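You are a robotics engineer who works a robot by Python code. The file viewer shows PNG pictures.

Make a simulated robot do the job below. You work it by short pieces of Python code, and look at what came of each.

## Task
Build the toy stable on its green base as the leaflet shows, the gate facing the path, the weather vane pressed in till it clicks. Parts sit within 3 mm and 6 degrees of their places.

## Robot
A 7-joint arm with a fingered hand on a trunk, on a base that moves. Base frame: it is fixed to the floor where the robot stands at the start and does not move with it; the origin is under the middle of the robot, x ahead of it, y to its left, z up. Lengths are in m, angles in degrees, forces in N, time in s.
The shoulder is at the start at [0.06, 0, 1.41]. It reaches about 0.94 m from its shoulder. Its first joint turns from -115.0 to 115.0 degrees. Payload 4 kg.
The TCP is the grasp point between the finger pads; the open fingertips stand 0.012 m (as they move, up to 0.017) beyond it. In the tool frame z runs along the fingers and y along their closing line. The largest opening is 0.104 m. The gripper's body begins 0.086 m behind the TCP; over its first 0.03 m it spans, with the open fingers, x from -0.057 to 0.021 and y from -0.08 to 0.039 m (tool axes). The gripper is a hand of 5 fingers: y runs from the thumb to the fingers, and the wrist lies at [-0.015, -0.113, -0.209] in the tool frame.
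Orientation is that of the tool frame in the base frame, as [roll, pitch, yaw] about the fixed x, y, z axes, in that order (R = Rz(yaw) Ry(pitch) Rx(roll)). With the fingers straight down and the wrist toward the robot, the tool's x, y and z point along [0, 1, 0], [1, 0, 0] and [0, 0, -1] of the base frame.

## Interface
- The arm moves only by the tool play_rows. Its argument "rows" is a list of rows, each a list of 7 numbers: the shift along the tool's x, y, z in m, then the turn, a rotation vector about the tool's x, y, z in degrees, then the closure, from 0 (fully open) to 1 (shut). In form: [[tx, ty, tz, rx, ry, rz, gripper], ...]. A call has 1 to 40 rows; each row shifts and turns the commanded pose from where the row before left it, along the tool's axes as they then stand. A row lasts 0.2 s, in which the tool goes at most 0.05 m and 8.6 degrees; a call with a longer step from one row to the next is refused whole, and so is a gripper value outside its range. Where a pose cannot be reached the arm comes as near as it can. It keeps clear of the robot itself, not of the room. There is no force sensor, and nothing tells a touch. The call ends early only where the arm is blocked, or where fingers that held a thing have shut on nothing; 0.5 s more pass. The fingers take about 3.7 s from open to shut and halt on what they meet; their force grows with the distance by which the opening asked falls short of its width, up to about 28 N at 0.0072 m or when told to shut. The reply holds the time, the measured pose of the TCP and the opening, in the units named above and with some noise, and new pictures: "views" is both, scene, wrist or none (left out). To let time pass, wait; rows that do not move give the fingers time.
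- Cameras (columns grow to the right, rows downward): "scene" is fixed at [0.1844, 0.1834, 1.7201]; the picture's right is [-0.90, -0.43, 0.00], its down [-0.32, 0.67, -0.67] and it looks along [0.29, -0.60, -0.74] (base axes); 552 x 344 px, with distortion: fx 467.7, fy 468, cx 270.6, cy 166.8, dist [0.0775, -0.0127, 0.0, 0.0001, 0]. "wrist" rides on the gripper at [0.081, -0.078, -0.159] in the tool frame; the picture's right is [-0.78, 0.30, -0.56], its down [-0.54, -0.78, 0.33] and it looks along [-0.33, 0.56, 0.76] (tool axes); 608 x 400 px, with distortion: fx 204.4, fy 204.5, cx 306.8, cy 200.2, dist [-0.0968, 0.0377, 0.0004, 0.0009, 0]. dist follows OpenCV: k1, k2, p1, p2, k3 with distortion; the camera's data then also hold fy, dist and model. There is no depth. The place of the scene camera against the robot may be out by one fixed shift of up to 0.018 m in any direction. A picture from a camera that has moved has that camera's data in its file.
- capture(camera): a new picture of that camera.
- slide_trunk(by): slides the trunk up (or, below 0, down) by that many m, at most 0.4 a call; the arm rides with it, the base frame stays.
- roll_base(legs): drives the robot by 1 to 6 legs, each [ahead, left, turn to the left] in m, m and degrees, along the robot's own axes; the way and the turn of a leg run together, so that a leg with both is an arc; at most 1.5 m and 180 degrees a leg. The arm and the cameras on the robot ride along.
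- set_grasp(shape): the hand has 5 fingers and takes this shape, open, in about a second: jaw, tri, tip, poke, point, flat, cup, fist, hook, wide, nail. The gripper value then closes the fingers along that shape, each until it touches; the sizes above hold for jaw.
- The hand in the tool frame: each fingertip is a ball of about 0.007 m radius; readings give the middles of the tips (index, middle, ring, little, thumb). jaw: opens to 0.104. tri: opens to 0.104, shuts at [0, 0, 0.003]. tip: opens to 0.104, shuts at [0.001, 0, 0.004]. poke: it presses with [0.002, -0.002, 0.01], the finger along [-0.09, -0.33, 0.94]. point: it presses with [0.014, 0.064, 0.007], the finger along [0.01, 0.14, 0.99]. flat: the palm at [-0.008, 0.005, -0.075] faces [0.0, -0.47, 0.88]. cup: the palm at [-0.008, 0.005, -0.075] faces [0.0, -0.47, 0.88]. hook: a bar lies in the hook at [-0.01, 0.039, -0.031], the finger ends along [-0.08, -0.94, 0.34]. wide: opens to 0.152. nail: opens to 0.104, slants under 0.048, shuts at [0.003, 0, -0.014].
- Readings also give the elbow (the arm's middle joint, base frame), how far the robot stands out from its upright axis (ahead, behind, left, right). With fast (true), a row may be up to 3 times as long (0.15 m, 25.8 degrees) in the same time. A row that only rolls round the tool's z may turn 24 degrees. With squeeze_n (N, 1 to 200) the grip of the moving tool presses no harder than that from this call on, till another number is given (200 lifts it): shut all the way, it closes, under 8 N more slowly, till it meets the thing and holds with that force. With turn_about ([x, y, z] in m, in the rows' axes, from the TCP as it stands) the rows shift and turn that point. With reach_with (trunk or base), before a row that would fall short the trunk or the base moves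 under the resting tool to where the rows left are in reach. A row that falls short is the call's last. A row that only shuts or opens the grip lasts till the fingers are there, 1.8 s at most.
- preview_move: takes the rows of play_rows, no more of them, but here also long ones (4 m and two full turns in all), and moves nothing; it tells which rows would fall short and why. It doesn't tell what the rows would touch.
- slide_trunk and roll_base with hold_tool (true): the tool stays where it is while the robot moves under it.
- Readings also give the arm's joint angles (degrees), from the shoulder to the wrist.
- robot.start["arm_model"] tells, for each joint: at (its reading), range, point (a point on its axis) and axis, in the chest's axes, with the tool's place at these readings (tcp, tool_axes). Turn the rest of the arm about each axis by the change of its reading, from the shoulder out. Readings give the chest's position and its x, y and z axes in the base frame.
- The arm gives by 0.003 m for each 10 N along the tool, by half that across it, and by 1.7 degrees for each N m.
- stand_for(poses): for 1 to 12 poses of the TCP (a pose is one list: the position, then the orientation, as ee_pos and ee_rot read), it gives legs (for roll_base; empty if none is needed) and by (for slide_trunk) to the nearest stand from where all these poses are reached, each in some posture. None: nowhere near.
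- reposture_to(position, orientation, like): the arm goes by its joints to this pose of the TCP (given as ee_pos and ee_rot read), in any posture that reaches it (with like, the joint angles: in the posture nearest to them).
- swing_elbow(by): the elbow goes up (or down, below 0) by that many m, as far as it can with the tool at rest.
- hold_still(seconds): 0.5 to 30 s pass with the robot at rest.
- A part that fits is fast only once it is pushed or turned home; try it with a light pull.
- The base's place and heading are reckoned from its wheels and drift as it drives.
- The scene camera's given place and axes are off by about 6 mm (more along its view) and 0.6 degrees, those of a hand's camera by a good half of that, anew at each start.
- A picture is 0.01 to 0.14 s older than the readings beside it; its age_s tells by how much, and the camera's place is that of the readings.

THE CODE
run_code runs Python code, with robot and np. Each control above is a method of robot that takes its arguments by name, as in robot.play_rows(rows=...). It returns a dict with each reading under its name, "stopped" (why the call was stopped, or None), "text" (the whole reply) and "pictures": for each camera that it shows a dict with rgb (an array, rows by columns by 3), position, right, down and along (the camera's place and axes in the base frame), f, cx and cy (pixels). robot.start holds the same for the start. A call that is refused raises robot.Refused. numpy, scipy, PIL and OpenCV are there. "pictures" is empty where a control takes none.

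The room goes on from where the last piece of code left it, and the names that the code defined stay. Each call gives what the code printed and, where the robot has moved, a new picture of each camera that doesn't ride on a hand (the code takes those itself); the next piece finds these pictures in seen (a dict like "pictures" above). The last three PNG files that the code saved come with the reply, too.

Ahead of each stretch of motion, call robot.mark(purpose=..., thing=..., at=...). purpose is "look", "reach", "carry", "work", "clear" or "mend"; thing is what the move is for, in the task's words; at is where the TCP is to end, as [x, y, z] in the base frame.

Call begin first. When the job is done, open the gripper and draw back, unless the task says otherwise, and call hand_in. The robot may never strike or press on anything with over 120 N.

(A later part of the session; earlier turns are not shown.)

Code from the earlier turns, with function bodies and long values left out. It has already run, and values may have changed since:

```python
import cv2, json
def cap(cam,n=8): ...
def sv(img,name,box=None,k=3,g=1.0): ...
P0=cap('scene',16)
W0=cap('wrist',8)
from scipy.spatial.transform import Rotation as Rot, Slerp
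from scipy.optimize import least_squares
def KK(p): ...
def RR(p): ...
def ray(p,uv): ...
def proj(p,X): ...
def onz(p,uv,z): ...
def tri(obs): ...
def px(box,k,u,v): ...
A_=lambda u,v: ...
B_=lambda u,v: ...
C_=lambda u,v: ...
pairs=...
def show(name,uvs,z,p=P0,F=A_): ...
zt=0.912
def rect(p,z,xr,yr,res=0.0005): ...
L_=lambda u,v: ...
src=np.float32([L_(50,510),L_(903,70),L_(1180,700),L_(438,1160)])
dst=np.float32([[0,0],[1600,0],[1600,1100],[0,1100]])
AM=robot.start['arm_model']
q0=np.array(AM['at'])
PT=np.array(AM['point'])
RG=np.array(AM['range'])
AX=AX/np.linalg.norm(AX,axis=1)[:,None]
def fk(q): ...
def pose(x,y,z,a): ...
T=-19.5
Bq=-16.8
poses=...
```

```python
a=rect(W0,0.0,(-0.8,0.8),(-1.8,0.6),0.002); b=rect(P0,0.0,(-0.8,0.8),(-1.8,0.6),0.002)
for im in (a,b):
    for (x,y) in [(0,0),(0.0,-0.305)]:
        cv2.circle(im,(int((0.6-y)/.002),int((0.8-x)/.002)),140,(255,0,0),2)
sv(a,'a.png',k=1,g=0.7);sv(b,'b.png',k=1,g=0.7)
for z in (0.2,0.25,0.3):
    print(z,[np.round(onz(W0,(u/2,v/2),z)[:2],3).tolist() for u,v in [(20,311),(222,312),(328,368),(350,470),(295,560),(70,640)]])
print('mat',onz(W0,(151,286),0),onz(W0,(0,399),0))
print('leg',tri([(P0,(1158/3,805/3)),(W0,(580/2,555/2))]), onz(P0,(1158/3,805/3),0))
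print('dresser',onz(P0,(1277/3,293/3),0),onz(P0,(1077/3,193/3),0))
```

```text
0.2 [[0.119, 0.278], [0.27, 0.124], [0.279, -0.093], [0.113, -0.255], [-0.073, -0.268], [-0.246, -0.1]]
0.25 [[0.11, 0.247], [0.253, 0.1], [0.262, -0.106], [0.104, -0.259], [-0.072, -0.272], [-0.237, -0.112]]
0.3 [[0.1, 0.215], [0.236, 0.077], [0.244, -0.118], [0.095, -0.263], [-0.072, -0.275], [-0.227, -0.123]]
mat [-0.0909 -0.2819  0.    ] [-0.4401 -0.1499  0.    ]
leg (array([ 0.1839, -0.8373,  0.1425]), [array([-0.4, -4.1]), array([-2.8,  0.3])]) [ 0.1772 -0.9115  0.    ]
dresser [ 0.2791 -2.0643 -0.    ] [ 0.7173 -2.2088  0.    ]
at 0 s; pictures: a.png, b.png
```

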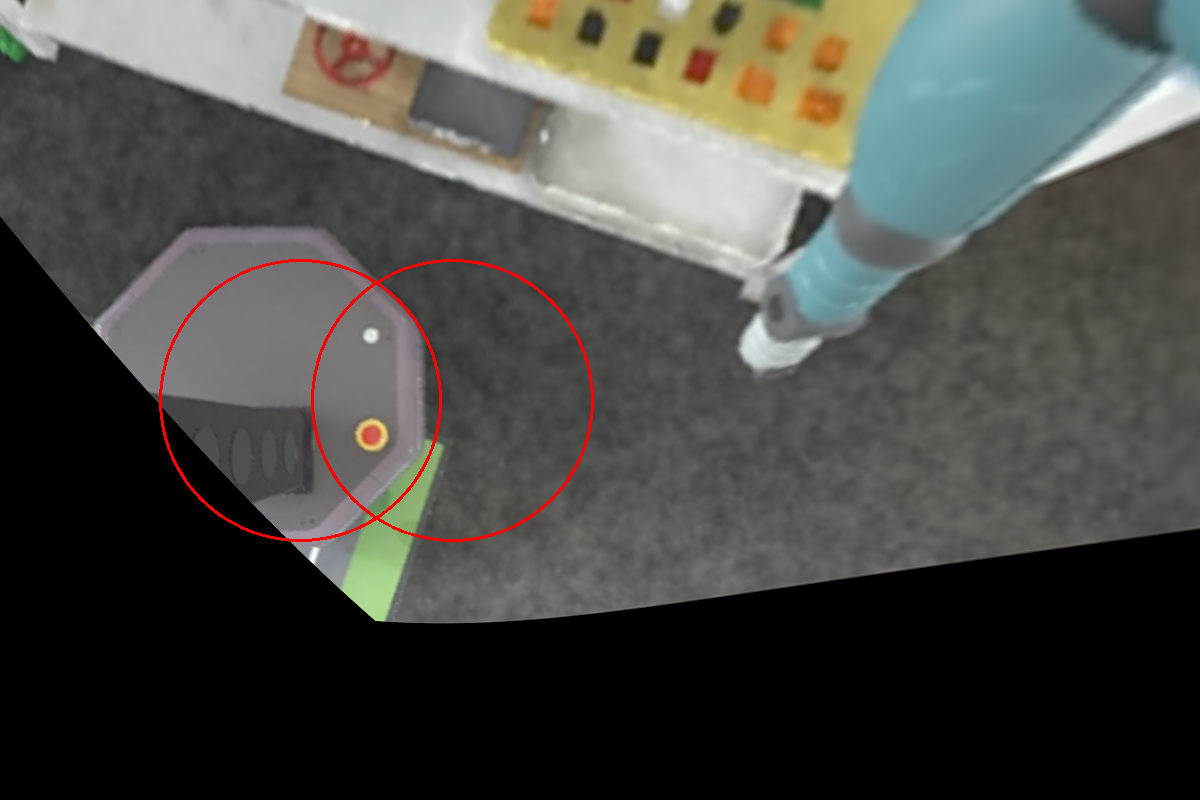

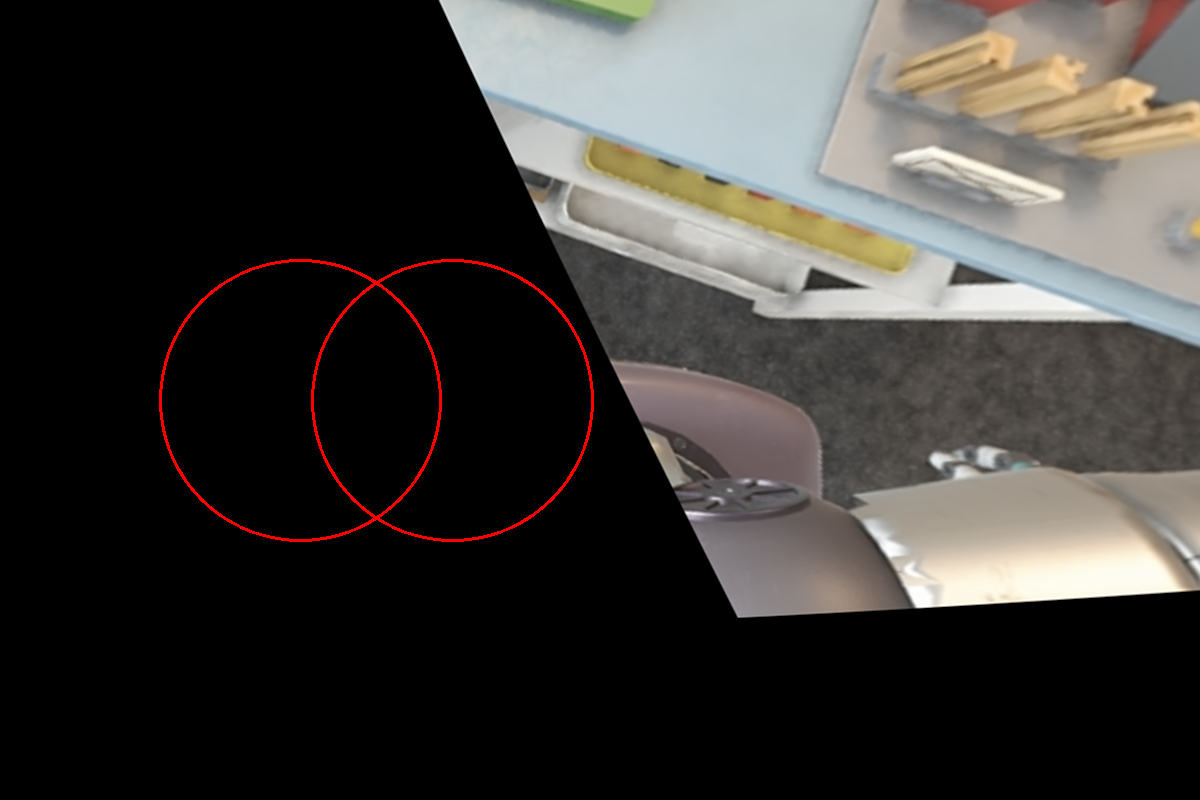

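```python
Rz=lambda a:Rot.from_euler('z',a,degrees=True).as_matrix()
def Rdown(a): return Rot.from_euler('xyz',[180,0,90+a],degrees=True).as_matrix()
def ik(pos,R,rx,ry,h,zc,qi,w=1e-4):
    c=np.array([rx,ry,0])+Rz(h)@np.array([0.0145,0,zc]); pc=Rz(h).T@(np.array(pos)-c); Rc=Rz(h).T@R
    def f(q):
        p,Rq,_=fk(q); return np.r_[p-pc,0.2*Rot.from_matrix(Rq@Rc.T).as_rotvec(),w*np.radians(q-qi)]
    s=least_squares(f,np.clip(qi,RG[:,0]+1,RG[:,1]-1),bounds=(RG[:,0],RG[:,1])); return s.x,np.linalg.norm(s.fun[:6])
keypts=np.array([[.55,-.04,.8],[.76,-.1,.82],[.72,-.11,1.0],[.49,-.27,.8],[.33,-.47,.8],[.264,-.844,.83],[.42,-1.0,.85],[.6,-.7,.9],[.64,-.19,1.05]])
for (u,v) in [(0.13,-0.28),(0.13,-0.24)]:
  r=Rz(T)@np.array([u,v,0]); print('robot',r)
  for h in (20,25,30,35,40):
    p=dict(P0); p['position']=r+Rz(h)@P0['position']
    for k in('right','down','along'): p[k]=Rz(h)@P0[k]
    print(h,np.round(proj(p,keypts)).astype(int).tolist())
r=Rz(T)@np.array([0.13,-0.27,0])
for h in (25,32):
  for ps in poses+[pose(.665,-.12,.9,Bq-90),pose(.619,-.269,.9,Bq-90)]:
    q,e=ik(ps[:3],Rdown(ps[5]-90),r[0],r[1],h,1.24,np.array([40,70,0,70,0,-20,0.]))
    print(h,ps[:3],ps[5]-90,np.round(q),round(e,4))
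```

```text
robot [ 0.0291 -0.3073  0.    ]
20 [[98, 398], [68, 294], [52, 256], [218, 331], [344, 318], [473, 222], [450, 147], [322, 157], [111, 240]]
25 [[114, 369], [92, 269], [80, 230], [232, 316], [358, 314], [497, 230], [479, 153], [346, 155], [135, 218]]
30 [[131, 344], [117, 247], [107, 208], [248, 304], [372, 312], [521, 240], [509, 161], [371, 154], [160, 200]]
35 [[149, 322], [141, 229], [135, 189], [263, 293], [386, 311], [547, 251], [540, 171], [397, 155], [185, 184]]
40 [[167, 302], [166, 213], [161, 173], [279, 284], [401, 312], [573, 265], [572, 183], [423, 157], [209, 171]]
robot [ 0.0424 -0.2696  0.    ]
20 [[120, 387], [88, 286], [76, 247], [236, 322], [360, 310], [486, 216], [463, 142], [336, 152], [135, 231]]
25 [[136, 361], [112, 263], [103, 224], [251, 310], [375, 308], [512, 225], [493, 149], [361, 151], [159, 212]]
30 [[152, 339], [136, 243], [129, 204], [266, 299], [390, 308], [538, 236], [523, 158], [387, 151], [182, 195]]
35 [[169, 318], [159, 226], [155, 186], [282, 290], [405, 308], [564, 248], [555, 169], [413, 152], [206, 181]]
40 [[187, 301], [183, 211], [181, 171], [298, 282], [420, 310], [592, 264], [589, 182], [440, 156], [230, 169]]
25 [0.425, -0.553, 0.89] -19.5 [ 77.  54.   3. 116. -35. -27.   5.] 0.0
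25 [0.358, -0.744, 0.89] -19.5 [ 72.  68. -33.  89. -76. -50.  55.] 0.0
25 [0.593, -0.696, 0.88] -19.5 [ 84.  74.  25.  67. -11.  10. -29.] 0.0
25 [0.46, -0.91, 0.87] -19.5 [ 96.  94.  22.  21.  11.  44. -64.] 0.0
25 [0.264, -0.844, 0.83] -19.5 [ 85.  86. -43.  66. -75. -62.  61.] 0.0
25 [0.718, -0.135, 0.9] -16.799999999999997 [-10.  72. -31.  75.  13.  11.  36.] 0.0
25 [0.694, -0.21, 1.02] -16.799999999999997 [ -2.  51. -26.  88.   6.  12.  26.] 0.0
25 [0.665, -0.12, 1.02] 73.19999999999999 [ 46.  64.  46.  73.  -8.  41. -69.] 0.0
25 [0.665, -0.12, 0.9] 73.19999999999999 [ 45.  79.  45.  69. -13.  33. -73.] 0.0
25 [0.619, -0.269, 0.9] 73.19999999999999 [ 65.  77.  46.  78. -14.  38. -86.] 0.0
25 [0.32, -0.61, 0.84] -19.5 [ 81.  64. -14. 113. -55. -44.  16.] 0.0
25 [0.665, -0.12, 0.9] -106.8 [  17.   94.   62.   36.   92. -103.  -31.] 0.0
25 [0.619, -0.269, 0.9] -106.8 [ 39.  81.  48.  69. 100. -90. -25.] 0.0
32 [0.425, -0.553, 0.89] -19.5 [ 83.  55.   2. 115. -38. -27.   9.] 0.0
32 [0.358, -0.744, 0.89] -19.5 [ 78.  69. -35.  88. -75. -51.  57.] 0.0
32 [0.593, -0.696, 0.88] -19.5 [ 91.  75.  25.  65.  -9.  11. -31.] 0.0
32 [0.46, -0.91, 0.87] -19.5 [101.  97.  19.  14.  14.  48. -64.] 0.0
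32 [0.264, -0.844, 0.83] -19.5 [ 92.  87. -45.  64. -74. -62.  63.] 0.0
32 [0.718, -0.135, 0.9] -16.799999999999997 [ -2.  72. -30.  74.  14.  10.  34.] 0.0
32 [0.694, -0.21, 1.02] -16.799999999999997 [  6.  51. -26.  88.   7.  12.  25.] 0.0
32 [0.665, -0.12, 1.02] 73.19999999999999 [ 53.  64.  45.  72.  -6.  41. -71.] 0.0
32 [0.665, -0.12, 0.9] 73.19999999999999 [ 52.  79.  44.  68. -12.  34. -75.] 0.0
32 [0.619, -0.269, 0.9] 73.19999999999999 [ 72.  77.  45.  77. -13.  39. -87.] 0.0
32 [0.32, -0.61, 0.84] -19.5 [ 85.  65. -17. 111. -55. -45.  20.] 0.0
32 [0.665, -0.12, 0.9] -106.8 [  25.   94.   62.   35.   92. -103.  -32.] 0.0
32 [0.619, -0.269, 0.9] -106.8 [ 46.  80.  47.  68. 101. -89. -27.] 0.0
at 0 s; pictures: none, as the robot has not moved
```

```python
robot.mark(purpose='reach',thing='first post',at=[0.425,-0.553,0.895])
th=np.radians(27); V=np.array([[np.sin(th),-(1-np.cos(th))],[1-np.cos(th),np.sin(th)]])/th
al=np.linalg.solve(V,[0.027,-0.314]); print(al)
r=robot.roll_base(legs=[[float(al[0]),float(al[1]),27]]); print(r['text'])
W1=cap('wrist'); P1=cap('scene'); R1=r
print({k:v for k,v in P1.items() if k!='rgb'})
sv(W1,'w.png',k=2.5)
```

```text
[-0.0475 -0.3145]
time: 2.3
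ee_pos: [0.2231, -0.676, 1.0151]
ee_rot: [-179.8, -0.1, 116.6]
width: 0.1036
shape: jaw
fingertips: [[0.0057, 0.058, 0.0025], [-0.0102, 0.0595, 0.0035], [-0.0281, 0.059, 0.0007], [-0.0431, 0.057, -0.0182], [-0.0006, -0.0595, 0.0018]]
joint angles: [79.8, 78.2, -42.5, 92.0, -92.8, -78.9, 13.6]
elbow: [0.2856, -0.5626, 1.482]
trunk travel left (down, up): [-0.99, 0.0]
robot x, y, heading: [0.0263, -0.3163, 26.7]
stands out: [0.277, 0.276, 0.276, 0.474]
chest position: [0.0351, -0.3187, 1.4098]
chest axes: [[0.894, 0.448, -0.0052], [-0.448, 0.894, 0.0059], [0.0072, -0.003, 1.0]]
{'position': array([0.1845, 0.1834, 1.7201]), 'right': array([-0.9041, -0.4273,  0.    ]), 'down': array([-0.3176,  0.672 , -0.669 ]), 'along': array([ 0.2859, -0.6048, -0.7433]), 'f': 467.7, 'cx': 270.6, 'cy': 166.8, 'fy': 468.0, 'dist': array([ 0.0775, -0.0127,  0.    ,  0.0001,  0.    ]), 'model': 'radial', 'age_s': 0.046}
at 2 s; pictures: scene, w.png
```

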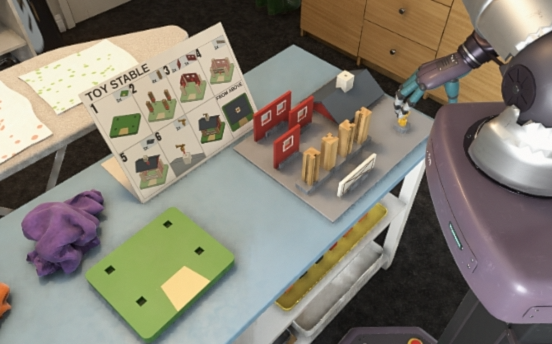

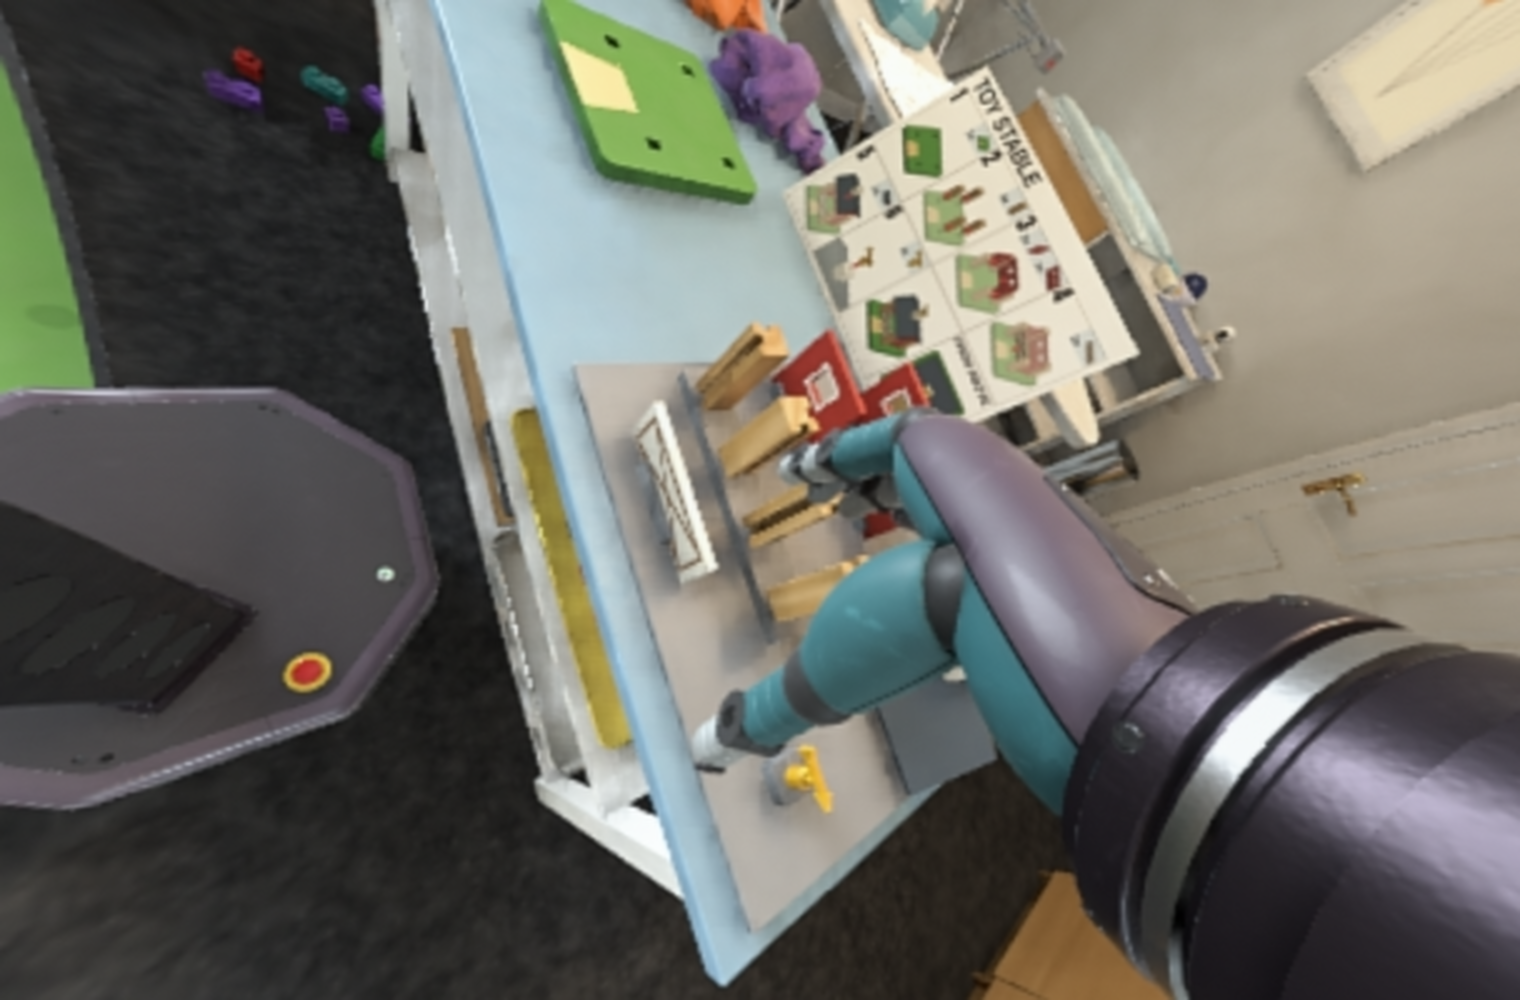

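```python
r=robot.slide_trunk(by=-0.19,hold_tool=True); print(r['text'])
r=robot.set_grasp(shape='tri'); print(r['text']); R2=r
W2=cap('wrist'); P2=cap('scene')
sv(W2,'w.png',k=2.5)
for i in range(4):
    c=robot.capture(camera='wrist'); print(list(c.keys()),c['pictures']['wrist']['position'],c['pictures']['wrist']['along'])
```

```text
time: 5.7
ee_pos: [0.2239, -0.6774, 1.0155]
ee_rot: [-179.8, -0.2, 116.7]
width: 0.1036
shape: jaw
fingertips: [[0.0057, 0.058, 0.0025], [-0.0102, 0.0595, 0.0035], [-0.0281, 0.059, 0.0007], [-0.0431, 0.057, -0.0182], [-0.0006, -0.0595, 0.0018]]
joint angles: [72.0, 55.4, -56.0, 99.7, -107.5, -90.0, 24.5]
elbow: [0.2797, -0.4939, 1.4188]
trunk travel left (down, up): [-0.8, 0.19]
robot x, y, heading: [0.0265, -0.3165, 26.7]
stands out: [0.277, 0.276, 0.276, 0.479]
chest position: [0.0356, -0.3199, 1.2206]
chest axes: [[0.894, 0.4481, -0.0053], [-0.448, 0.894, 0.0064], [0.0076, -0.0034, 1.0]]
time: 6.6
ee_pos: [0.2237, -0.6775, 1.0151]
ee_rot: [-179.8, -0.2, 116.6]
width: 0.1021
shape: tri
fingertips: [[0.0091, 0.058, 0.0033], [-0.0086, 0.059, 0.0034], [-0.0248, -0.0069, -0.0503], [-0.0368, -0.01, -0.0559], [-0.0006, -0.0595, 0.0021]]
joint angles: [72.1, 55.5, -56.0, 99.7, -107.4, -89.9, 24.5]
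elbow: [0.2828, -0.4932, 1.4162]
trunk travel left (down, up): [-0.8, 0.19]
robot x, y, heading: [0.0265, -0.3165, 26.7]
stands out: [0.277, 0.276, 0.276, 0.479]
chest position: [0.0356, -0.3199, 1.2207]
chest axes: [[0.894, 0.4481, -0.0052], [-0.448, 0.894, 0.0064], [0.0076, -0.0034, 1.0]]
['stopped', 'text', 'taken', 'pictures'] [ 0.116  -0.6399  1.1739] [ 0.6452 -0.0493 -0.7625]
['stopped', 'text', 'taken', 'pictures'] [ 0.116  -0.6399  1.1739] [ 0.6452 -0.0493 -0.7625]
['stopped', 'text', 'taken', 'pictures'] [ 0.116  -0.6399  1.1739] [ 0.6452 -0.0493 -0.7625]
['stopped', 'text', 'taken', 'pictures'] [ 0.116  -0.6399  1.1739] [ 0.6452 -0.0493 -0.7625]
at 7 s; pictures: scene, w.png
```

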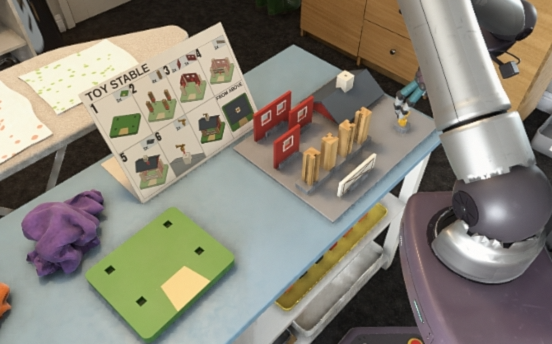

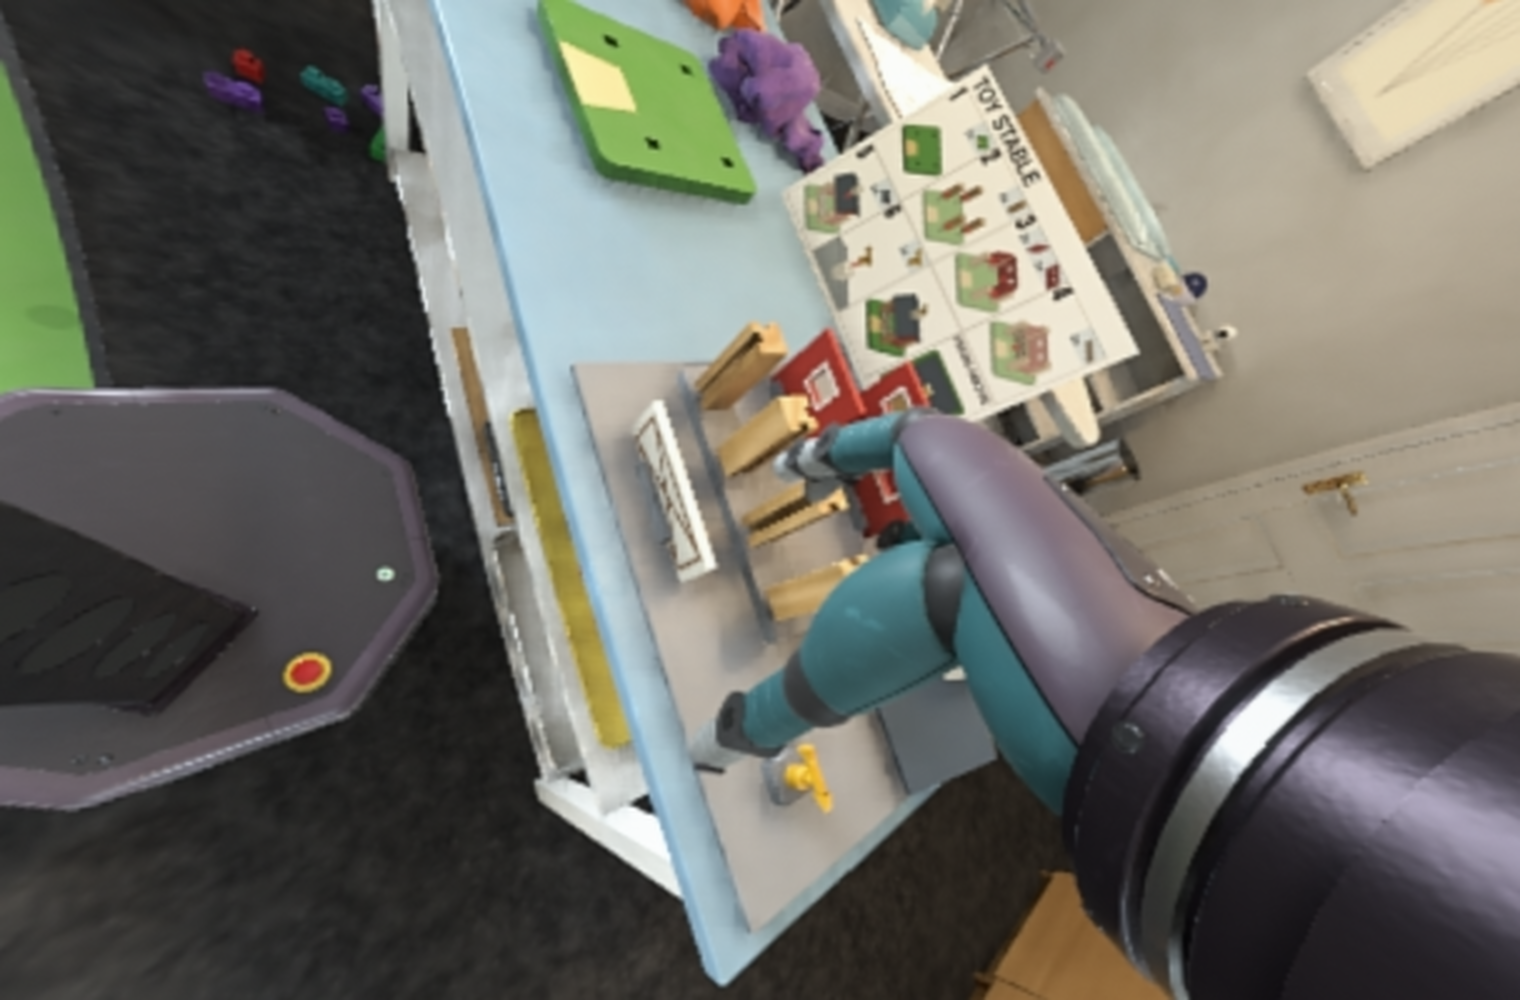

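```python
W_=lambda u,v:px((0,0),2.5,u,v)
for k,(a,b) in {'hFL':(B_(531,849),W_(611,40)),'hBL':(B_(278,599),W_(686,70)),'hBR':(B_(741,233),W_(728,162)),'hFR':(B_(994,446),W_(653,144)),'trayFL':(A_(756,1165),W_(572,364)),'trayFR':(A_(1497,490),W_(751,930)),'p1':(A_(607,685),W_(768,340))}.items(): print(k,*tri([(P0,a),(W2,b)]))
def meas(r): return np.array(r['ee_pos']),Rot.from_euler('xyz',r['ee_rot'],degrees=True).as_matrix()
class S: pass
S.p,S.R=meas(R2); S.g=0.0; S.r=R2; S.views=[]
def mkrows(PR,gs):
    p,R=S.p,S.R; rows=[]
    for (p2,R2_),g in zip(PR,gs):
        rows.append([*map(float,R.T@(p2-p)),*map(float,Rot.from_matrix(R.T@R2_).as_rotvec(degrees=True)),float(np.clip(g,0,1))]); p,R=p2,R2_
    return rows
def plan(wps,step=0.04,rstep=7.0,blend=0.04,g=None,ease=True):
    """wps: list of (pos,R or None); corners are rounded, the pace eases in and out"""
    P=[S.p]+[np.array(w[0],float) for w in wps]; Rs=[S.R]
    for w in wps: Rs.append(Rs[-1] if w[1] is None else w[1])
    n=len(P)-1; ts=np.linspace(0,n,200*n+1)
    pos=np.stack([np.interp(ts,range(n+1),np.array(P)[:,i]) for i in range(3)],1)
    for i in range(1,n):
        l0=np.linalg.norm(P[i]-P[i-1]);l1=np.linalg.norm(P[i+1]-P[i])
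        if l0<1e-5 or l1<1e-5: continue
        a=min(.5,blend/l0);b=min(.5,blend/l1); A=P[i]+(P[i-1]-P[i])*a;B=P[i]+(P[i+1]-P[i])*b
        m=(ts>i-a)&(ts<i+b); s=np.where(ts[m]<i,.5*(ts[m]-i+a)/a,.5+.5*(ts[m]-i)/b)[:,None]
        pos[m]=(1-s)**2*A+2*s*(1-s)*P[i]+s*s*B
    sl=Slerp(range(n+1),Rot.from_matrix(np.array(Rs))); rr=sl(ts)
    d=np.maximum(np.linalg.norm(np.diff(pos,axis=0),axis=1)/step,np.degrees((rr[:-1].inv()*rr[1:]).magnitude())/rstep)+1e-9
    c=np.r_[0,np.cumsum(d)]; L=c[-1]
    N=max(1,int(np.ceil(L-1e-3+(1 if ease and L>2 else 0)))); w=np.ones(N)
    if ease and L>2: w[0]=w[-1]=.5
    tt=np.interp(np.cumsum(w)/w.sum()*L,c,ts); tt[-1]=n
    PR=[(np.array([np.interp(t,ts,pos[:,i]) for i in range(3)]),sl(min(t,n)).as_matrix()) for t in tt]
    gs=[S.g if g is None else g]*N
    return PR,gs
def rep(r):
    p,R=meas(r); print('t',r['time'],'pos',p,'err mm',np.round((p-S.p)*1e3,1),'rot err',np.round(Rot.from_matrix(R@S.R.T).as_rotvec(degrees=True),2),'w',r['width'],'stop',r['stopped'],'q',r['joint angles'],'elb',r['elbow'])
def play(PR,gs,**kw):
    rows=mkrows(PR,gs); r=robot.play_rows(rows=rows,**kw); S.p,S.R=PR[-1]; S.g=gs[-1]; S.r=r; rep(r)
    if r['stopped']: print(r['text'])
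    return r
def go(wps,step=0.04,rstep=7.0,blend=0.04,g=None,ease=True,**kw):
    return play(*plan(wps,step,rstep,blend,g,ease),**kw)
def prev(wps,**kw):
    r=robot.preview_move(rows=mkrows(*plan(wps,**kw))); print(r['text']); return r
def grip(g,n=1,**kw): return play([(S.p,S.R)]*n,[g]*n,**kw)
def look(n=6,scene=True):
    w=cap('wrist',n); w['tp'],w['tR']=meas(S.r); w['cp'],w['cR']=S.p.copy(),S.R.copy(); w['tips']=np.array(S.r['fingertips']); S.views.append(w); w['id']=len(S.views)-1
    if scene: w['scene']=cap('scene',n)
    print('view',w['id']); return w
W2['tp'],W2['tR']=meas(R2); W2['id']=0; W2['scene']=P2; S.views.append(W2)
prev([([0.425,-0.553,0.975],Rdown(T))],g=0.4)
```

```text
hFL [ 0.6183 -0.1073  0.8146] [array([-0.7, -1.2]), array([-1. ,  0.1])]
hBL [ 0.7214 -0.1374  0.8143] [array([-0.3, -0.6]), array([-0.4,  0.1])]
hBR [ 0.6761 -0.2893  0.8158] [array([-0.3, -0.7]), array([-0.6,  0.1])]
hFR [ 0.5734 -0.2599  0.8141] [array([-0.6, -1.1]), array([-1. ,  0.1])]
trayFL [ 0.3335 -0.4727  0.8012] [array([-1.2, -1.4]), array([-2.1,  0.4])]
trayFR [ 0.1798 -0.8723  0.8402] [array([-1.2, -1.5]), array([-3.1,  1.3])]
p1 [ 0.4268 -0.5555  0.9149] [array([-0.1, -0.3]), array([-0.4,  0. ])]
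every row is in reach
fingertips at the last pose, as now bent (base frame): [[0.481, -0.563, 0.973], [0.476, -0.58, 0.972], [0.408, -0.573, 1.026], [0.402, -0.584, 1.032], [0.367, -0.532, 0.973]]
at 7 s; pictures: scene
```

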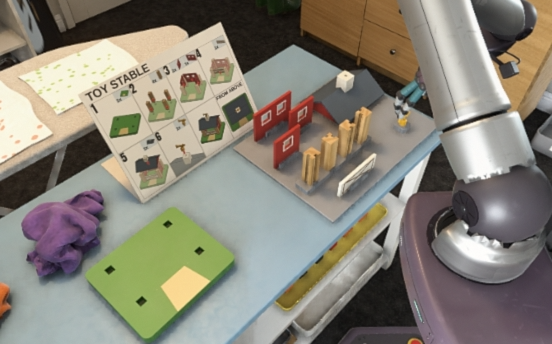

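```python
robot.mark(purpose='reach',thing='back right post',at=[0.427,-0.555,0.895])
r=go([([0.427,-0.555,0.965],Rdown(T))],g=0.4); print(r['fingertips'])
V1=look(); sv(V1,'w.png',k=2.5)
```

```text
t 8.9 pos [ 0.4288 -0.5552  0.9694] err mm [ 1.8 -0.2  4.4] rot err [-0.19  0.07 -0.2 ] w 0.0619 stop None q [32.5, 47.4, -47.1, 123.1, -61.5, -44.9, 57.8] elb [0.3347, -0.3159, 1.4568]
[[0.0086, 0.0376, 0.0038], [-0.0092, 0.0374, 0.0037], [-0.0248, -0.008, -0.0557], [-0.036, -0.0082, -0.0615], [-0.0002, -0.0389, 0.0035]]
view 1
at 9 s; pictures: scene, w.png
```

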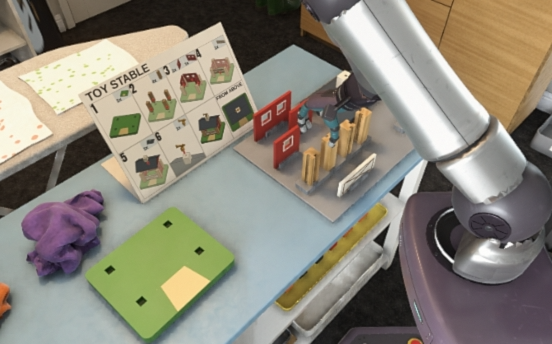

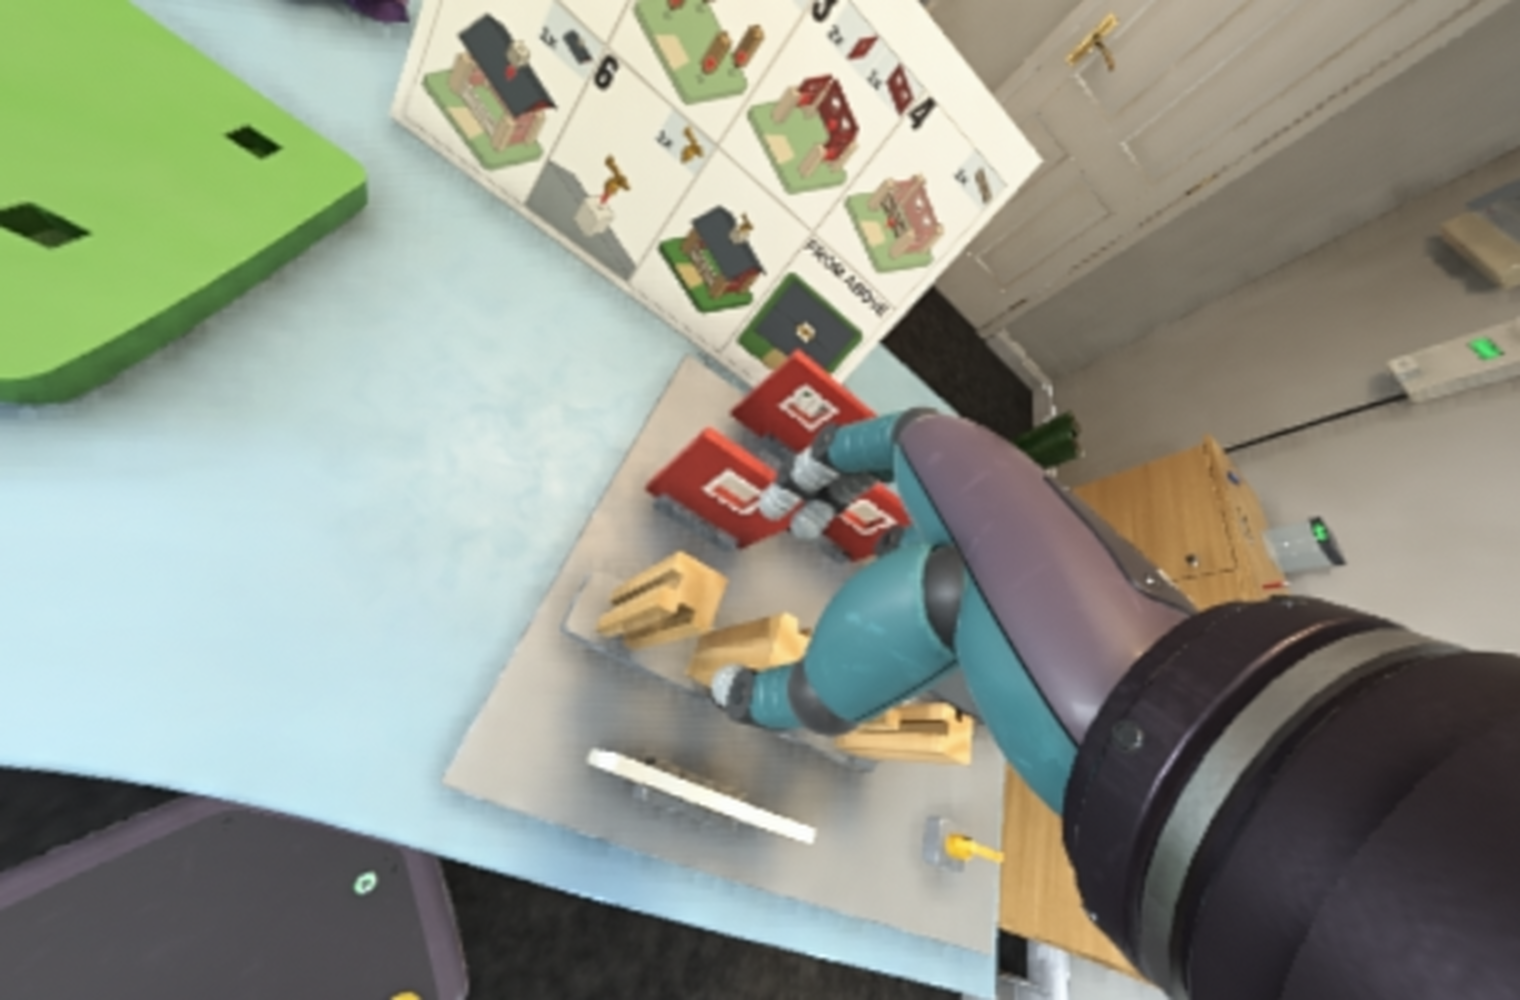

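```python
sv(V1,'a.png',(210,130,370,290),9); sv(W2,'b.png',(220,115,370,255),10); sv(P0,'c.png',(285,95,385,205),13)
```

```text
at 9 s; pictures: a.png, b.png, c.png
```

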